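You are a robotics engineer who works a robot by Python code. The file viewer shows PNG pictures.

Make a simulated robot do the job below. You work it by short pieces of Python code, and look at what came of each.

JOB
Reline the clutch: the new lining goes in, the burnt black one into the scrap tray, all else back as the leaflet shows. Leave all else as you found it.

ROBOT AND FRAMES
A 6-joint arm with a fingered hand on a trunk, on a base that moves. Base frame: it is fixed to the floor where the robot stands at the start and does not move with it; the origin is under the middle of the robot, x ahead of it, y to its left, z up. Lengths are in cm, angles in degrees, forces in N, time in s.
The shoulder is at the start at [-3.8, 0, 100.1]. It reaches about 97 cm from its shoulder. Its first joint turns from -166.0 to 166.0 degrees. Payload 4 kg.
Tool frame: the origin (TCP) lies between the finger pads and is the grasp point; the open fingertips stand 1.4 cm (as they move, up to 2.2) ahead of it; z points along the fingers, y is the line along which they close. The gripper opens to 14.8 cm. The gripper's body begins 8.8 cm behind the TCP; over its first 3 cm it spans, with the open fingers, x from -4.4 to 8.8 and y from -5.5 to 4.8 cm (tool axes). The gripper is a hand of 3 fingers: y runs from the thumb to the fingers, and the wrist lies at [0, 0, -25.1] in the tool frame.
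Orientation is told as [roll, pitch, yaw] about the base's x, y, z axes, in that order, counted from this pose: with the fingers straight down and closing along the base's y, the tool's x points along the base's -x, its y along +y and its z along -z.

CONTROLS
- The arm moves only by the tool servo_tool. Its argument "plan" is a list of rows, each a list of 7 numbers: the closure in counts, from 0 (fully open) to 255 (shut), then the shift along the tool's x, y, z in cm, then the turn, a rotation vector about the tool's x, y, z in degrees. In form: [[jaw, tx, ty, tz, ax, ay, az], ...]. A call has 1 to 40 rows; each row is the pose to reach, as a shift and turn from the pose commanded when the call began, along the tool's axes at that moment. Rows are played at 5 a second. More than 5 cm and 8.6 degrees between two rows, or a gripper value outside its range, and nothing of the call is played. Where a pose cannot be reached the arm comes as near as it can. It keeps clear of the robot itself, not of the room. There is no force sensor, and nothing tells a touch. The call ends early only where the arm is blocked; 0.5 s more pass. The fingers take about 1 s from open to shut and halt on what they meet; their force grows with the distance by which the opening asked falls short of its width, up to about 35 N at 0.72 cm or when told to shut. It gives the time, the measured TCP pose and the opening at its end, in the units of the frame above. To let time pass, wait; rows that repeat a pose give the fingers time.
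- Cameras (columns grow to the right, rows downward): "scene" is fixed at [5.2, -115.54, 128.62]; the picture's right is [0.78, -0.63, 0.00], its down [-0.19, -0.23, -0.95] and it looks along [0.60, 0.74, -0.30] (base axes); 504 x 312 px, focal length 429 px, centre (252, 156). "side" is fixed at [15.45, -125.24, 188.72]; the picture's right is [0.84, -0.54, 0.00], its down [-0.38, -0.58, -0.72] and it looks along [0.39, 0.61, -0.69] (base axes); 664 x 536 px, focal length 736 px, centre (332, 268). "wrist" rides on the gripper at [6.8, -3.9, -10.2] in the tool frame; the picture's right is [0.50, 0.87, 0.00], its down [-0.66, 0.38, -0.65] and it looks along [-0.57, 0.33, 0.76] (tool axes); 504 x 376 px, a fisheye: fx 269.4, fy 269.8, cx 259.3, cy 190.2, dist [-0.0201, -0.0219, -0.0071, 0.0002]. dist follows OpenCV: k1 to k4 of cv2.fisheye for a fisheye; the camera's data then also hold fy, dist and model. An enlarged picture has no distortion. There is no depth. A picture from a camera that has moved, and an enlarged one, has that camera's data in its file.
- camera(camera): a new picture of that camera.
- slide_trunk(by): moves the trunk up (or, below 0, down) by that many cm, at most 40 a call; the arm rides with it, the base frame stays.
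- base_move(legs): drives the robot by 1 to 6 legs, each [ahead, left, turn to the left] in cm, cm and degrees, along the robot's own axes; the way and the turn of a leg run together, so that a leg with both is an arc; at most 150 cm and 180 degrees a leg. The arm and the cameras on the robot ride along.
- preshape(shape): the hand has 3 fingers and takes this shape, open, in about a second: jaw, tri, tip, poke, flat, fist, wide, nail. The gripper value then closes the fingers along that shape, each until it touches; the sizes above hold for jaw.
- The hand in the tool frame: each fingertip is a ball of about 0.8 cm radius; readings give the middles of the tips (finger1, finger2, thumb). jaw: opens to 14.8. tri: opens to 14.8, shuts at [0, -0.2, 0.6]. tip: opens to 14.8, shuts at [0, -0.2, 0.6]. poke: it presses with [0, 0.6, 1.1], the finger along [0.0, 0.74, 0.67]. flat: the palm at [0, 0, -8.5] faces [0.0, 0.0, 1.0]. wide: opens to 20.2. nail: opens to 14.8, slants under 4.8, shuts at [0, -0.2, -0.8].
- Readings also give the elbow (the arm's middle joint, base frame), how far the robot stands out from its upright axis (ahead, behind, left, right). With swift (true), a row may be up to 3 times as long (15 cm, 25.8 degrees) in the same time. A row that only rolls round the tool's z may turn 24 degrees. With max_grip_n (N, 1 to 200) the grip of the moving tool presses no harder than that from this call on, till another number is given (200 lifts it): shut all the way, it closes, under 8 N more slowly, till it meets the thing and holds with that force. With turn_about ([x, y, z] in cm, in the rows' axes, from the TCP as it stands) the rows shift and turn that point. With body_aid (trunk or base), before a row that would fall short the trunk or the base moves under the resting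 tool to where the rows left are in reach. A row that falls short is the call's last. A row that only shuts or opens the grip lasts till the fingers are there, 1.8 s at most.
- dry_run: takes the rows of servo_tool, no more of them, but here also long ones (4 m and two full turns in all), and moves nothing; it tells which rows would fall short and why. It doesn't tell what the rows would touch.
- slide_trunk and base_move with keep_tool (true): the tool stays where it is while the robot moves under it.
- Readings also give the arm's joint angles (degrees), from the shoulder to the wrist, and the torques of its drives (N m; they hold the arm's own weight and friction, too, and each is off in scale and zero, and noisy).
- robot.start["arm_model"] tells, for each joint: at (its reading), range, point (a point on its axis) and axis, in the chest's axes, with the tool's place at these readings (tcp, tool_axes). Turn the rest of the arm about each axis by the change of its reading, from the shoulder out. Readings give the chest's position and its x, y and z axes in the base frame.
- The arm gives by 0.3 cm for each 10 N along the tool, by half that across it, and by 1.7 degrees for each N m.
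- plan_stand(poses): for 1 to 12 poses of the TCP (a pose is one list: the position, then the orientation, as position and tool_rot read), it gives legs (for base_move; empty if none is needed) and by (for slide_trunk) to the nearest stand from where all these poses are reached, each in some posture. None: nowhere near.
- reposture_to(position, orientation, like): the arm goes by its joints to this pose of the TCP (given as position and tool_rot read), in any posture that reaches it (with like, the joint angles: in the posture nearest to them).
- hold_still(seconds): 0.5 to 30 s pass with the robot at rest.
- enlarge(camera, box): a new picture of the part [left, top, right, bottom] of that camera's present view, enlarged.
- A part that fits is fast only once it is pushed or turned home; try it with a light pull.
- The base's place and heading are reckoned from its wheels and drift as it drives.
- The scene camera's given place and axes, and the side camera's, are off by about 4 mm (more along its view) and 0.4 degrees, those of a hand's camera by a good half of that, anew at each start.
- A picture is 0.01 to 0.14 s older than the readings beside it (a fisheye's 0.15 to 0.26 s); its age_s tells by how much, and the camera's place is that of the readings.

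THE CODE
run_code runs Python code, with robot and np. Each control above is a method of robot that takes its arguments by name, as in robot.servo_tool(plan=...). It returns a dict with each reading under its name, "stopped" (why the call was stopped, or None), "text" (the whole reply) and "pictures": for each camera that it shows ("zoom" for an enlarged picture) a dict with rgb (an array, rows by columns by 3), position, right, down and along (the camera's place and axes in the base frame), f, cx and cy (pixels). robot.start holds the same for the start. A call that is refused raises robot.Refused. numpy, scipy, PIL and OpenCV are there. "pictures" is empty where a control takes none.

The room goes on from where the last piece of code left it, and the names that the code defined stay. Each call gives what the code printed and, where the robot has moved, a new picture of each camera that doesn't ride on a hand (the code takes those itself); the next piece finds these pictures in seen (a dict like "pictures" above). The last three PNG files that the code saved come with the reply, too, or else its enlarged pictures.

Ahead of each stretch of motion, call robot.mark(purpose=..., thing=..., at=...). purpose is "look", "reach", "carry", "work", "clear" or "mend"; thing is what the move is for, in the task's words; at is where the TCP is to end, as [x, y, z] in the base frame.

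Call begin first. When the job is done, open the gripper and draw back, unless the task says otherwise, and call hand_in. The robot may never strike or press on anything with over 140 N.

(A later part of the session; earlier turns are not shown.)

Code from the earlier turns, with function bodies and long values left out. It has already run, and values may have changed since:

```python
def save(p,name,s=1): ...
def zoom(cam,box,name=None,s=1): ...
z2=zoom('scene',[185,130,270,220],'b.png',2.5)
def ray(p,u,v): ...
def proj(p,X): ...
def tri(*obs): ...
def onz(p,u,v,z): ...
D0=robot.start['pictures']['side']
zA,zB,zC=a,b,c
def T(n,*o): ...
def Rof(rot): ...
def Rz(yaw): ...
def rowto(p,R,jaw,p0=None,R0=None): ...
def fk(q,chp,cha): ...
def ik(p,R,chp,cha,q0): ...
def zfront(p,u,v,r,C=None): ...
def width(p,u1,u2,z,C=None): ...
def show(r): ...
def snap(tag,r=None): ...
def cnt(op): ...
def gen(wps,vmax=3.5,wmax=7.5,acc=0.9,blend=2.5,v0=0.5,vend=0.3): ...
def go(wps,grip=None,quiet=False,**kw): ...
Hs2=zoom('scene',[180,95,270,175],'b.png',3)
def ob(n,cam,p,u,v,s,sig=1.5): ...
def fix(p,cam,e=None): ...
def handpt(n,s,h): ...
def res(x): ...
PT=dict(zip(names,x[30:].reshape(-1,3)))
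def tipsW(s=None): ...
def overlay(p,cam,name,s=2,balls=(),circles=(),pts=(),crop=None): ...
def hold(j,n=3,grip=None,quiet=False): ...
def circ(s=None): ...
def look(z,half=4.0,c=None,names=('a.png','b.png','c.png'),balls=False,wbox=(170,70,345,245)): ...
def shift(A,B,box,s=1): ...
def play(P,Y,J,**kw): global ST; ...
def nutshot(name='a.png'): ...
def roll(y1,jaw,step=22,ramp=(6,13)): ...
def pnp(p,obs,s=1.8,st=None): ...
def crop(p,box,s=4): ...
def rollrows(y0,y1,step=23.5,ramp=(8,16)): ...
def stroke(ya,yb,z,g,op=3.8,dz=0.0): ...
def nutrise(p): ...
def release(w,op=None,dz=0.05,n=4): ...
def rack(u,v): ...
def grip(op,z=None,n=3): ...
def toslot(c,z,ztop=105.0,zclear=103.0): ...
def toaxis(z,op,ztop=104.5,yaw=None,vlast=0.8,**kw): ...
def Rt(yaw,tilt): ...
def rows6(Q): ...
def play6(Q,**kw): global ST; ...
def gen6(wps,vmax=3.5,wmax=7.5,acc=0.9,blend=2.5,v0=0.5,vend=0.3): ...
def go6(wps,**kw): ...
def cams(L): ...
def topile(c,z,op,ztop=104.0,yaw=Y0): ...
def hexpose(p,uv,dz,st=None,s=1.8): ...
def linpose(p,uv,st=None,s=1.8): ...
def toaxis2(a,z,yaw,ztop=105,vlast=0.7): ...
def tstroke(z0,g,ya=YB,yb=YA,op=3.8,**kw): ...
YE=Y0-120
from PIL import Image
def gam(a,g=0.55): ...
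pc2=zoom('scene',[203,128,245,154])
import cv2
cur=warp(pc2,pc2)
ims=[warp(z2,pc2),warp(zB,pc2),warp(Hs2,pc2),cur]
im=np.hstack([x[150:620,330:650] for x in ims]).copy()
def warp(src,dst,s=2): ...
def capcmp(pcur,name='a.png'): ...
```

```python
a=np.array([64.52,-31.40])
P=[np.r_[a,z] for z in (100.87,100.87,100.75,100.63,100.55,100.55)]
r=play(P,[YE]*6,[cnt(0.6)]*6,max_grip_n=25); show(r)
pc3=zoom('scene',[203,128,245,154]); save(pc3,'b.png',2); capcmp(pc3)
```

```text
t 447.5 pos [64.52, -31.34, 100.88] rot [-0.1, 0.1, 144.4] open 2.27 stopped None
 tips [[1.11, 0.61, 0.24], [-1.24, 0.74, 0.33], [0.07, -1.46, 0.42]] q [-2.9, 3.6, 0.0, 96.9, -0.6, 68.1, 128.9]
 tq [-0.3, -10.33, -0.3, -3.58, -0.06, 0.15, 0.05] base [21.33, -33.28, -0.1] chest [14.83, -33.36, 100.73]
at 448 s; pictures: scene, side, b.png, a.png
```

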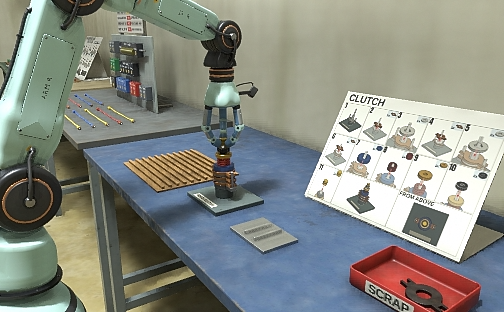

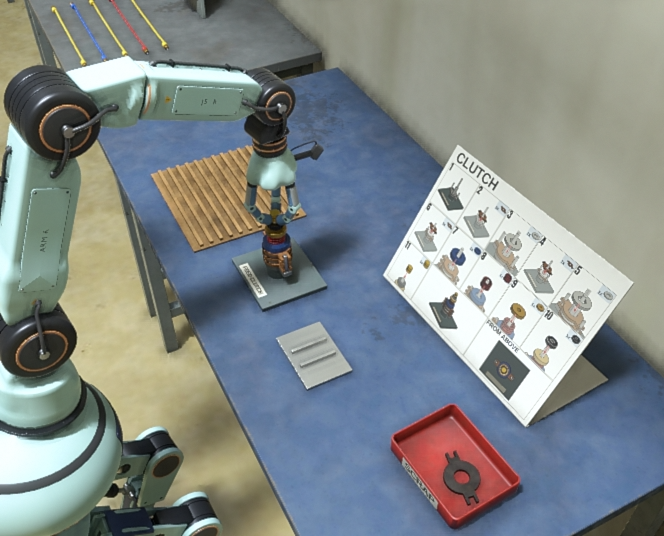

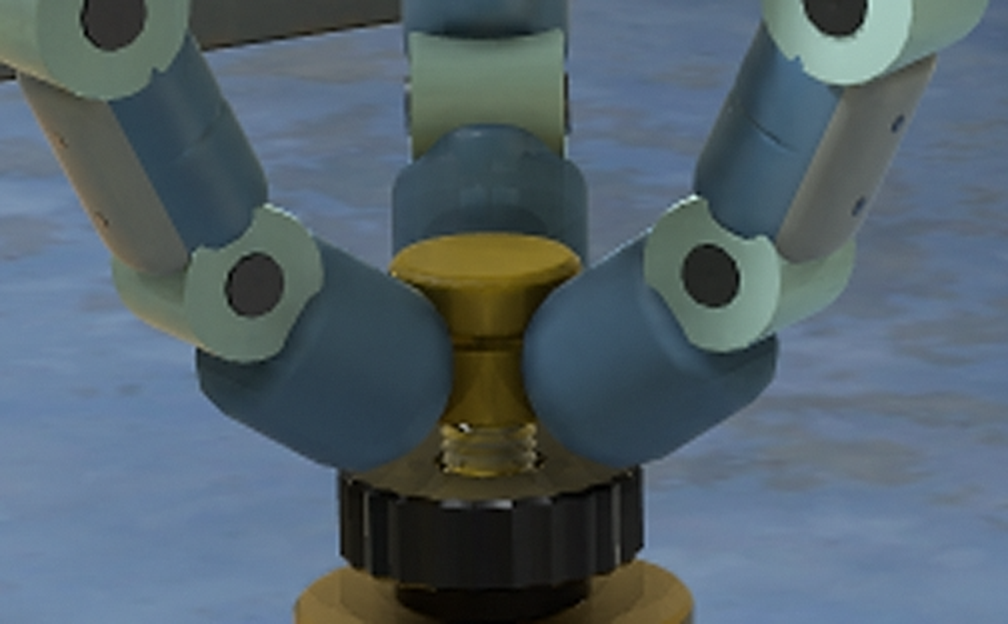

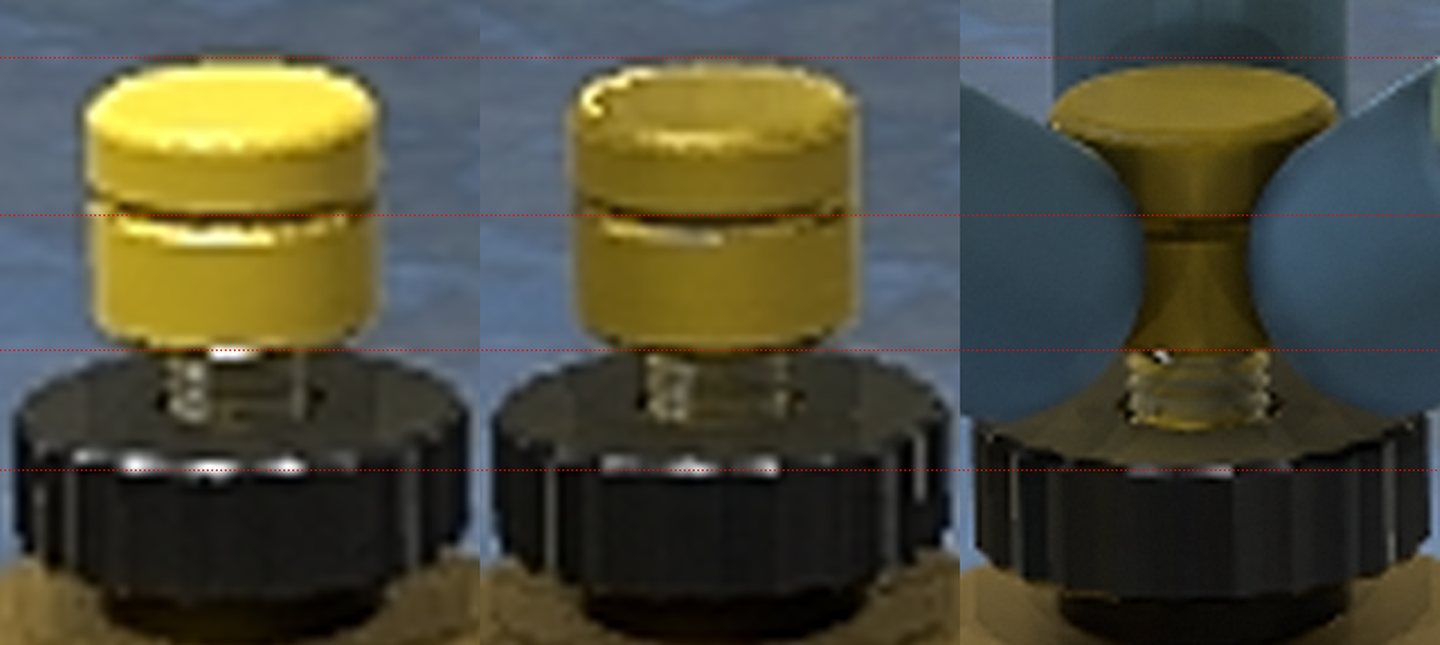

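```python
robot.mark(purpose="work",thing="yellow cap",at=[*a,101.15])
P=[np.r_[a,z] for z in (100.8,101.0,101.15,101.15)]
r=play(P,[YE]*4,[cnt(1.25)]*4,max_grip_n=8); show(r)
pc4=zoom('scene',[203,128,245,154]); save(pc4,'b.png',2); capcmp(pc4)
```

```text
t 448.8 pos [64.54, -31.15, 101.08] rot [0.1, 0.0, 144.2] open 2.21 stopped None
 tips [[1.34, 0.53, 0.34], [-1.34, 0.72, 0.45], [0.03, -1.69, 0.51]] q [-3.0, 3.5, 0.0, 96.7, -0.7, 68.7, 129.1]
 tq [-1.58, -14.19, -0.4, -6.17, 0.5, 0.54, 0.04] base [21.33, -33.28, -0.1] chest [14.89, -33.38, 100.73]
at 449 s; pictures: scene, side, b.png, a.png
```

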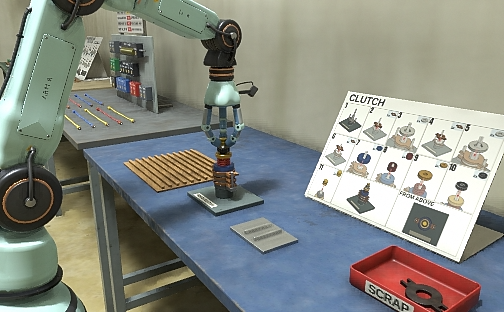

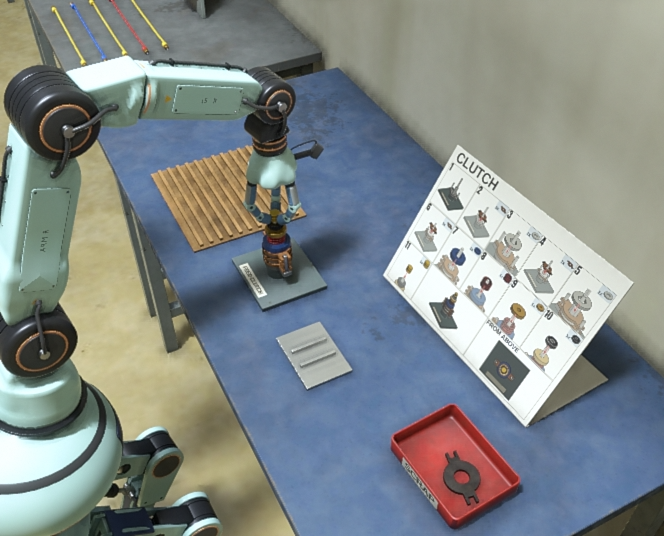

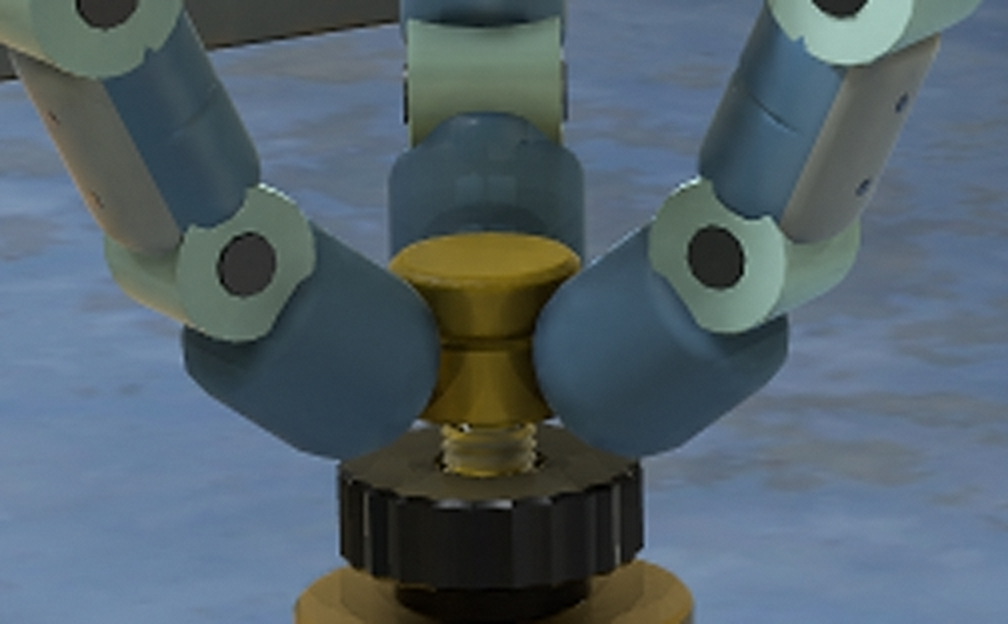

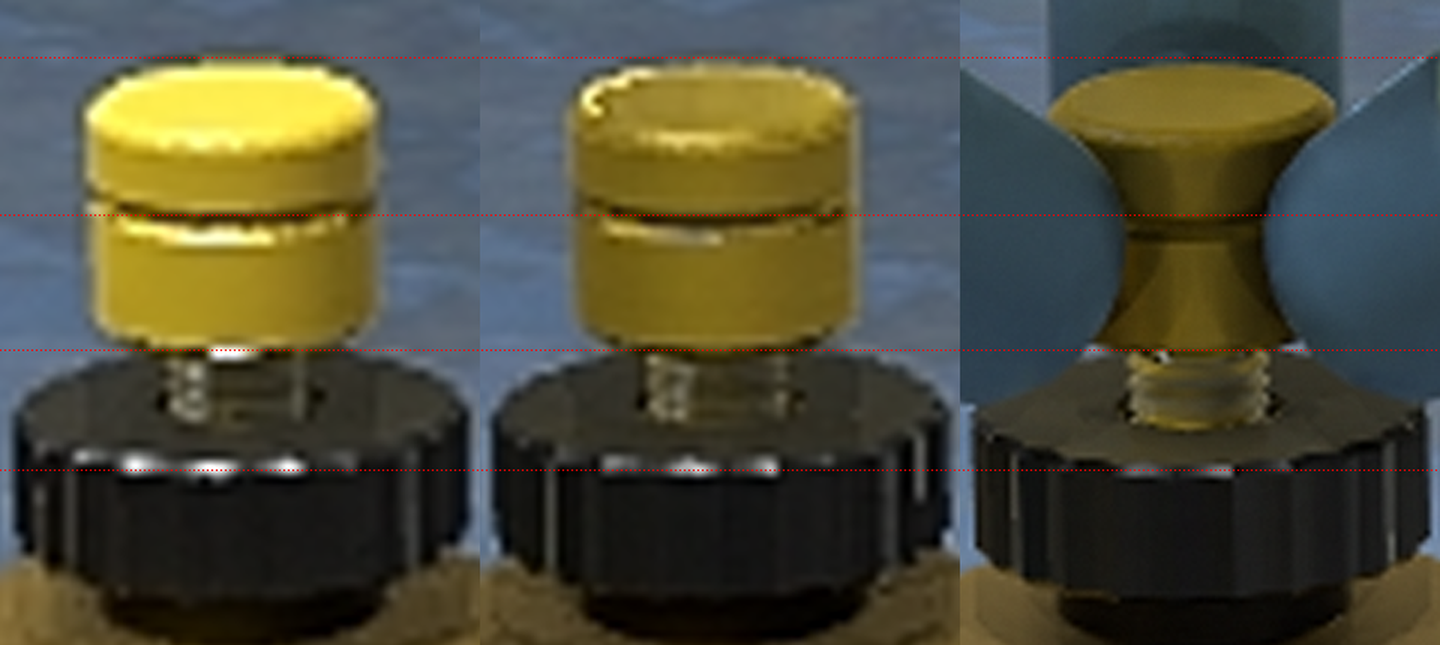

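```python
P=[np.r_[a,z] for z in (101.28,101.4,101.4)]
r=play(P,[YE]*3,[cnt(1.25)]*3); show(r)
pc5=zoom('scene',[203,128,245,154]); save(pc5,'b.png',2); capcmp(pc5)
```

```text
t 449.8 pos [64.56, -31.34, 101.46] rot [0.2, -0.2, 144.3] open 2.22 stopped None
 tips [[1.28, 0.75, 0.48], [-1.34, 0.72, 0.45], [0.03, -1.69, 0.51]] q [-3.0, 3.5, 0.0, 96.4, -0.7, 69.0, 129.1]
 tq [-1.67, -17.44, -0.06, -8.37, 0.4, 0.56, -0.02] base [21.33, -33.28, -0.1] chest [14.92, -33.38, 100.73]
at 450 s; pictures: scene, side, b.png, a.png
```

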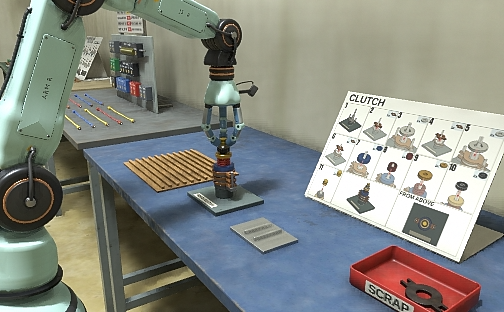

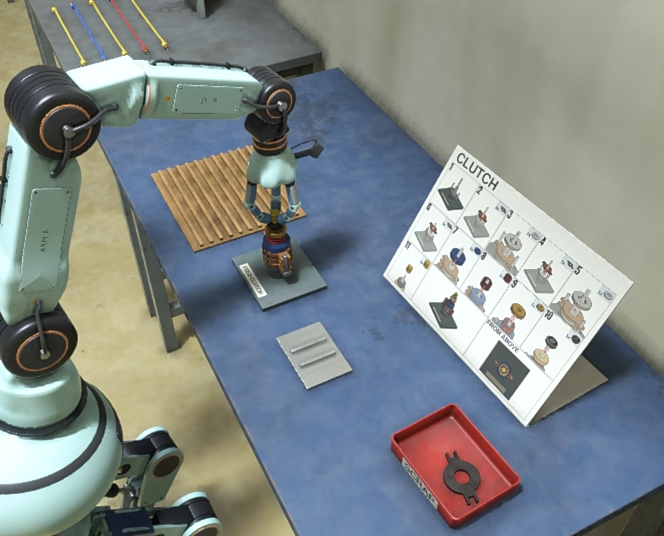

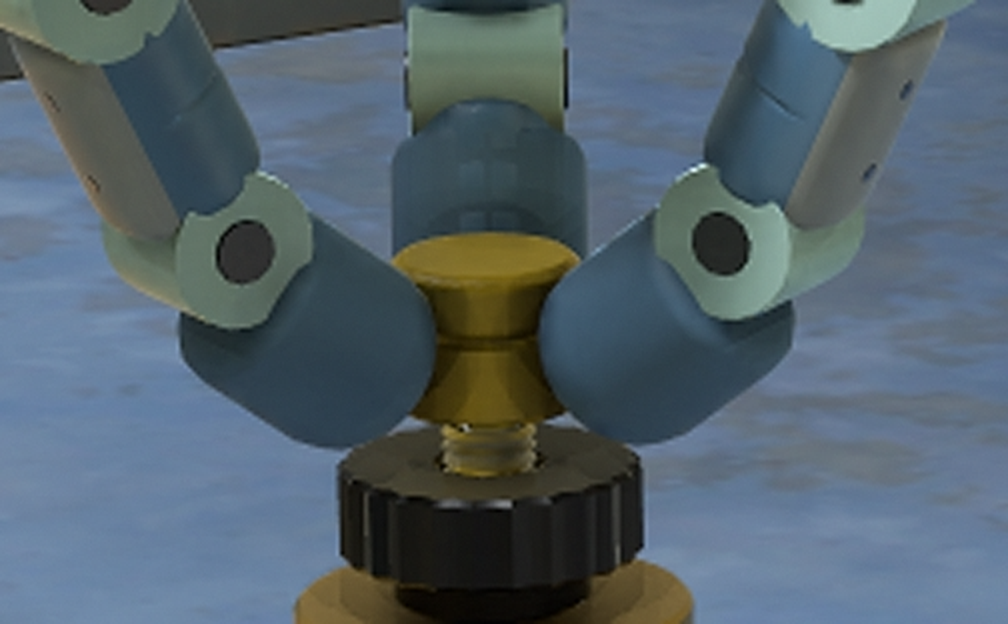

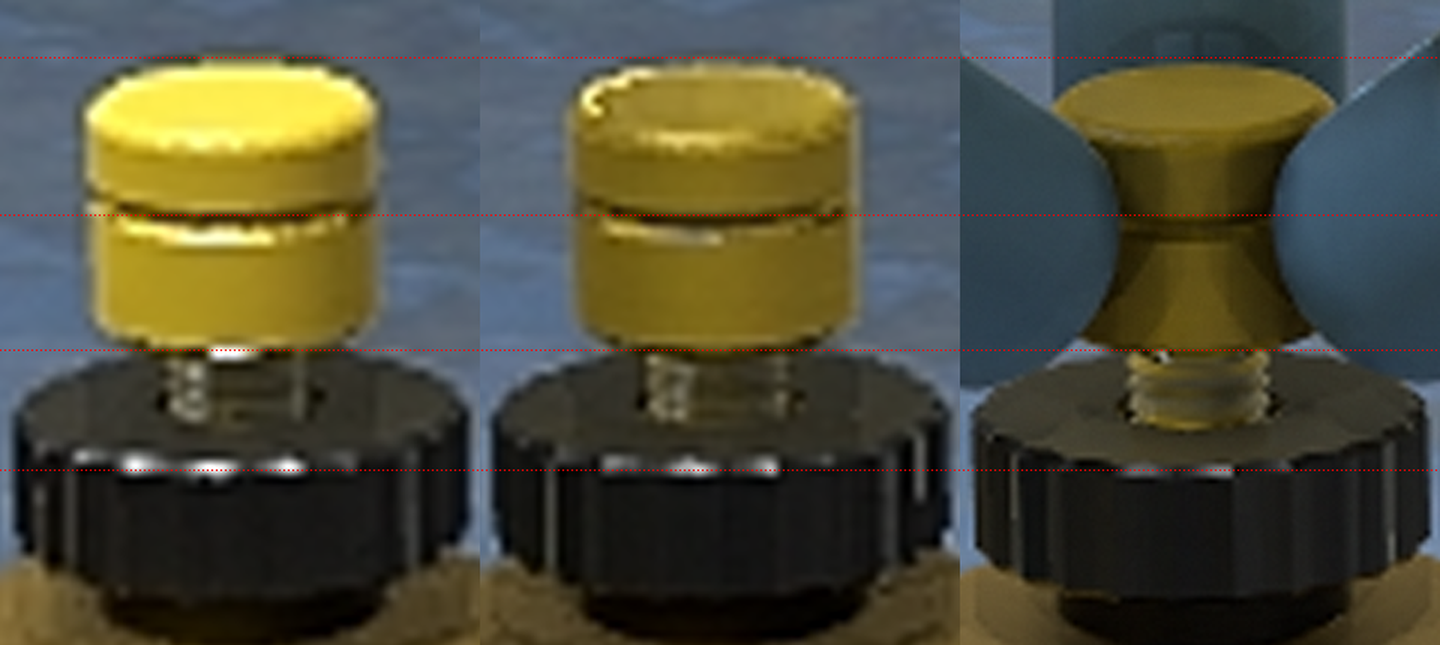

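```python
robot.mark(purpose="clear",thing="yellow cap",at=[56,-27,120])
r=play([np.r_[a,101.3],np.r_[a,101.3],np.r_[a,101.3]],[YE]*3,[cnt(2.0),cnt(3.0),cnt(4.0)])
r=go([((*a,104),None,cnt(5.5)),((*a,111),None,cnt(10)),((56,-27,120),YE+35,0)],blend=4,grip=200)
pf=zoom('scene',[203,128,245,154]); capcmp(pf,'c.png')
L=look(93.0,9.0,names=('a.png','b.png',None))
```

```text
rows 12 cmd [ 56. -27. 120.] -180.8 0.0
t 454.3 pos [56.08, -26.91, 120.0] rot [-0.2, -0.1, 179.5] open 14.76 stopped None
 tips [[7.06, 4.15, 0.59], [-7.03, 4.1, 0.59], [-0.04, -8.24, 0.53]] q [-12.6, -9.4, 0.0, 81.9, -2.3, 96.5, 102.8]
 tq [-0.51, -9.79, -0.12, -7.49, 0.18, 0.17, 0.01] base [21.33, -33.28, -0.1] chest [14.88, -33.36, 100.73]
at 454 s; pictures: scene, side, c.png, a.png, b.png
```

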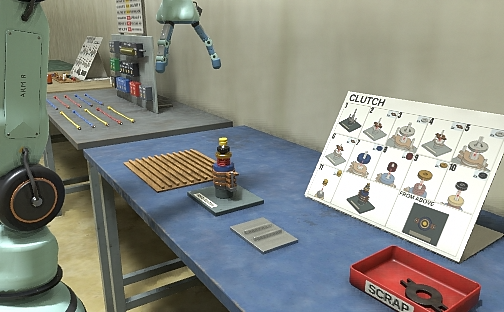

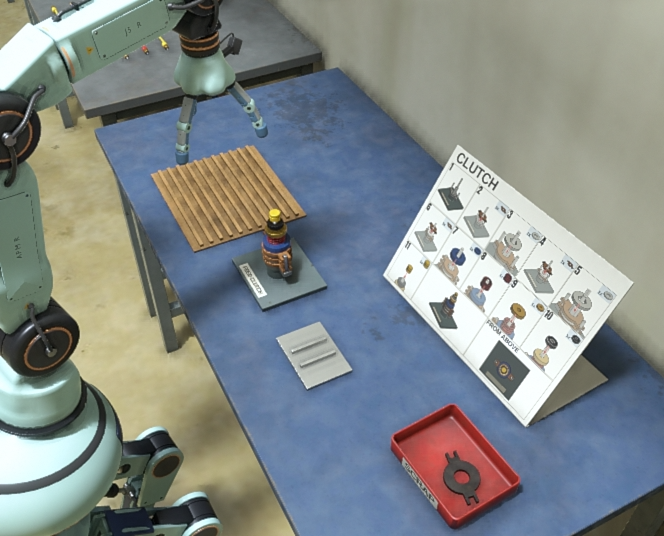

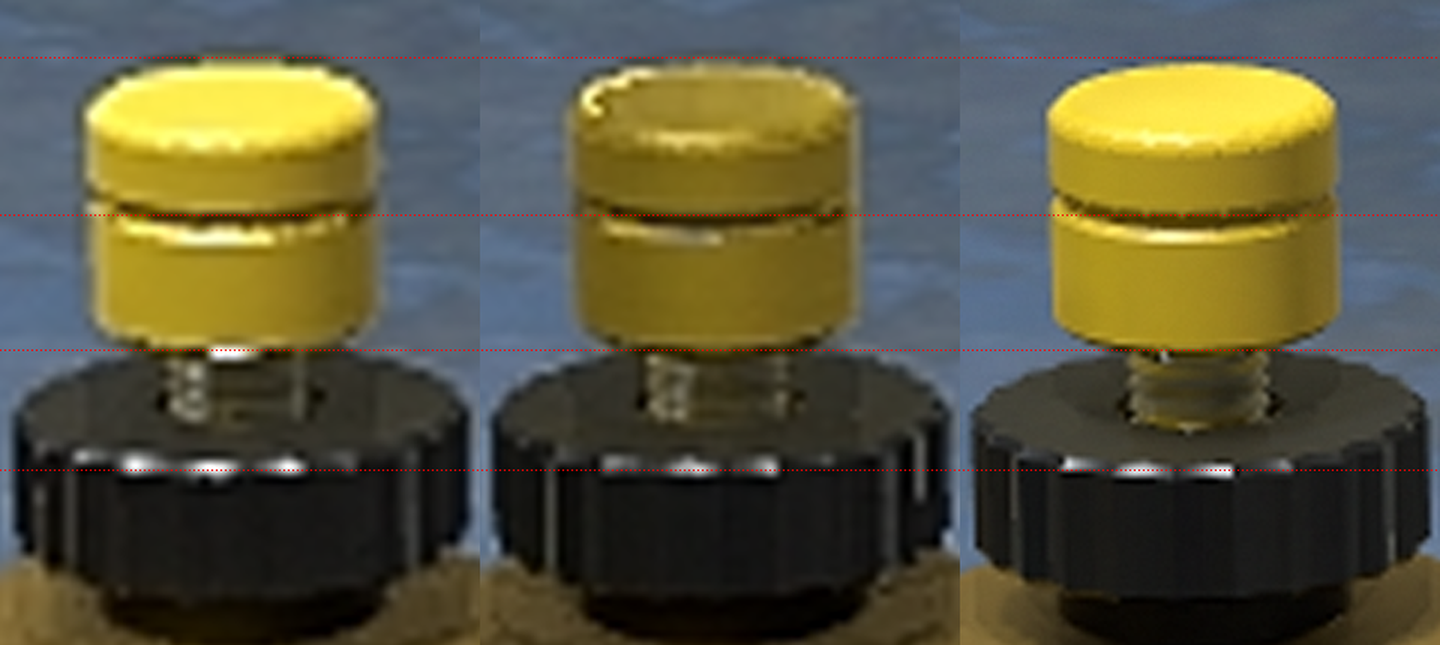

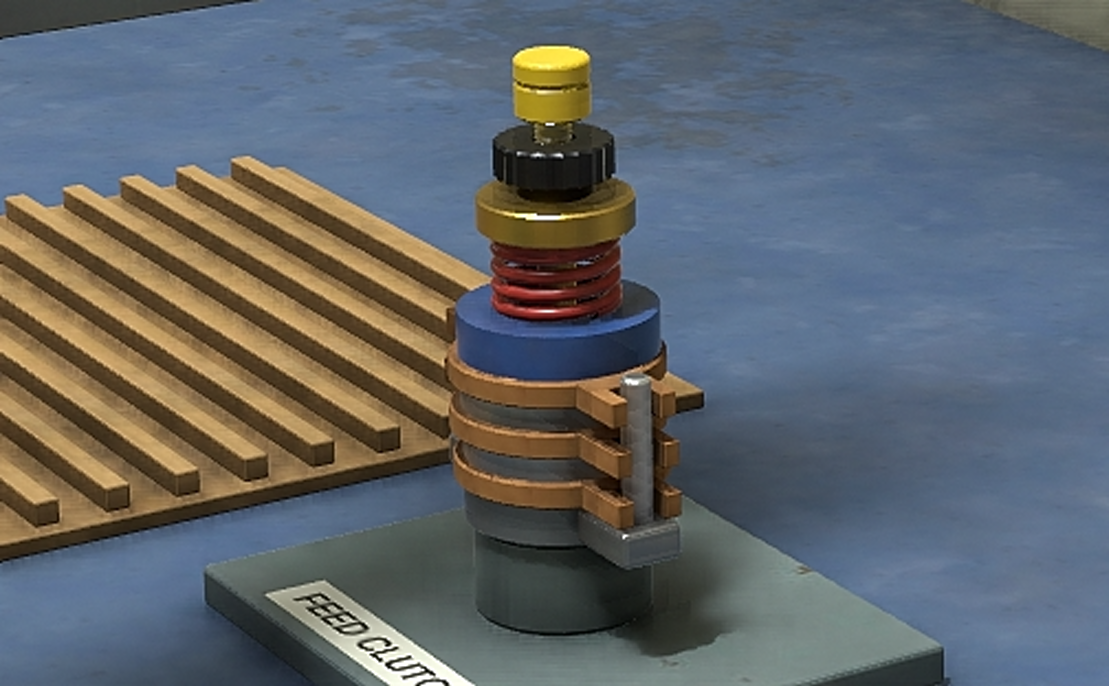

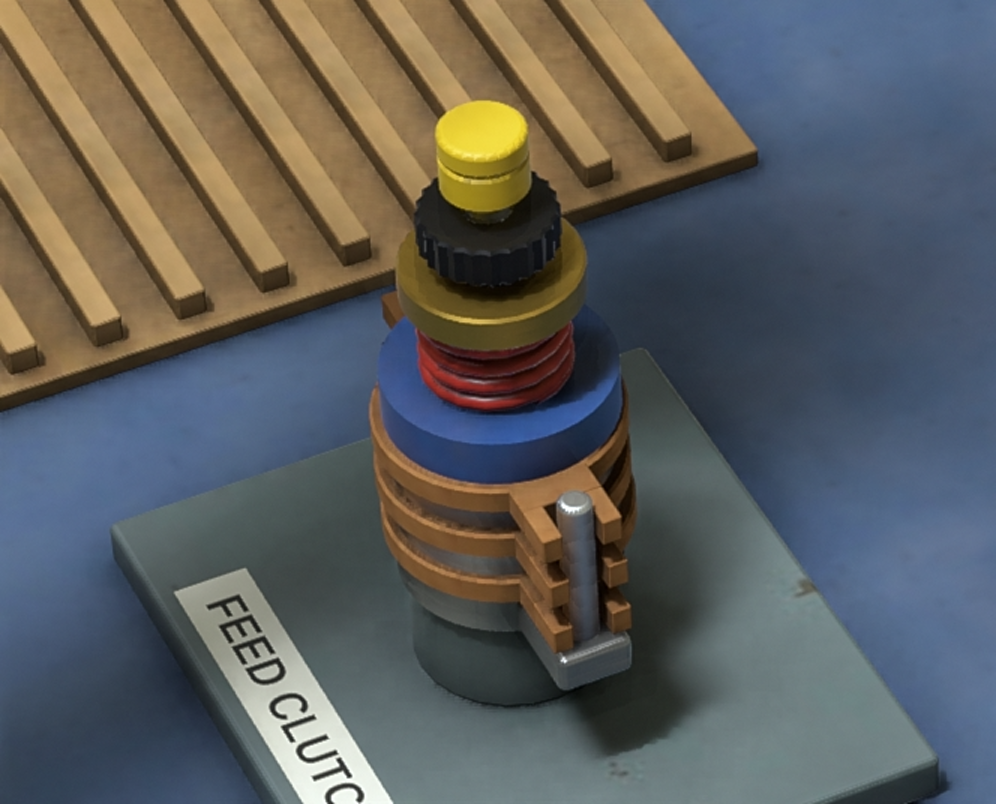

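```python
D1=robot.camera(camera='side')['pictures']['side']
Image.fromarray(np.hstack([D0['rgb'],D1['rgb']])).save('a.png')
t=zoom('side',[380,395,540,530]); save(t,'b.png',1.3)
cur=zoom('scene',[173,128,273,220]); 
Image.fromarray(np.hstack([warp(z2,cur,2)[:,200:-200],warp(cur,cur,2)[:,200:-200]])).save('c.png')
```

```text
at 454 s; pictures: a.png, b.png, c.png
```

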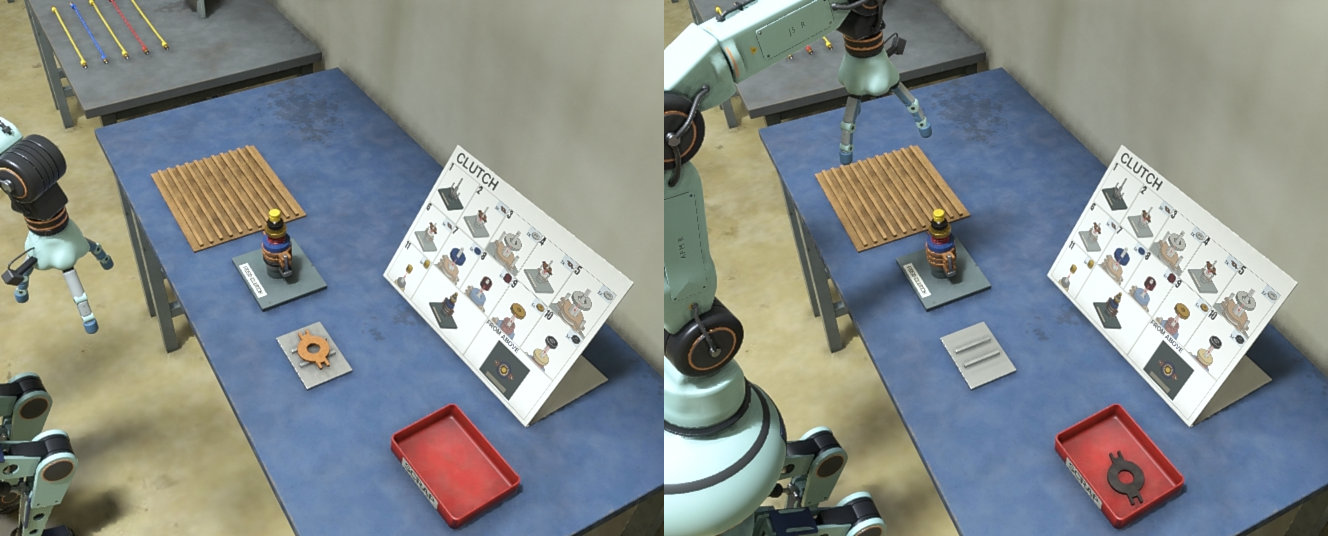

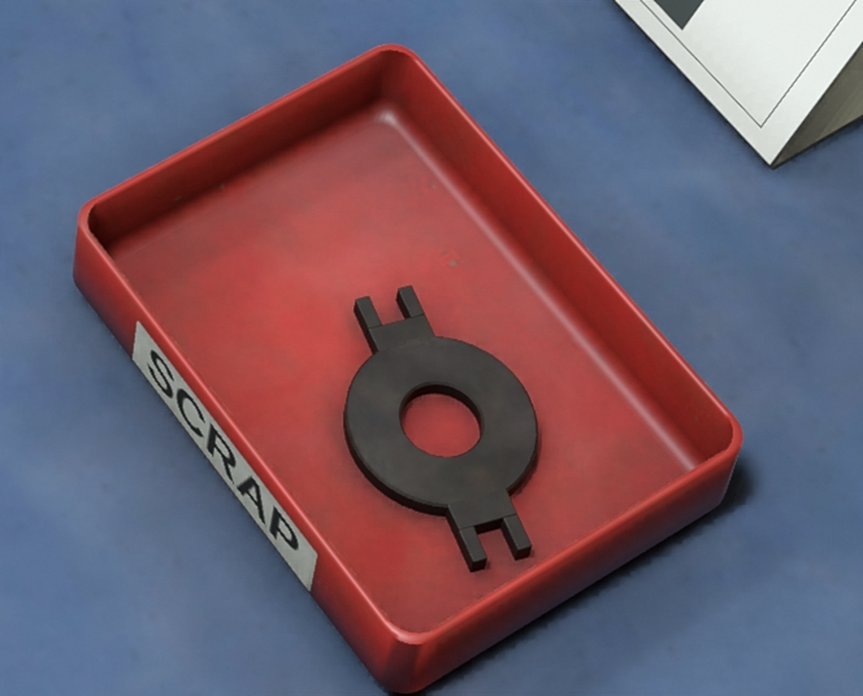

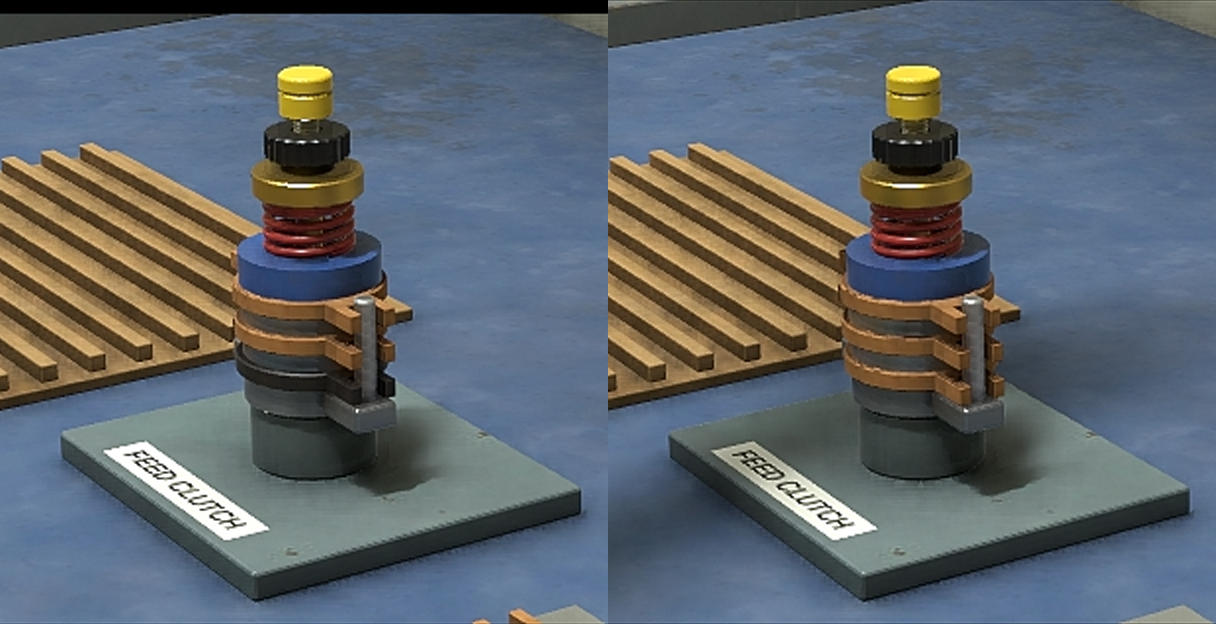

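Request:
hand_in()

```text
Handed in.
```

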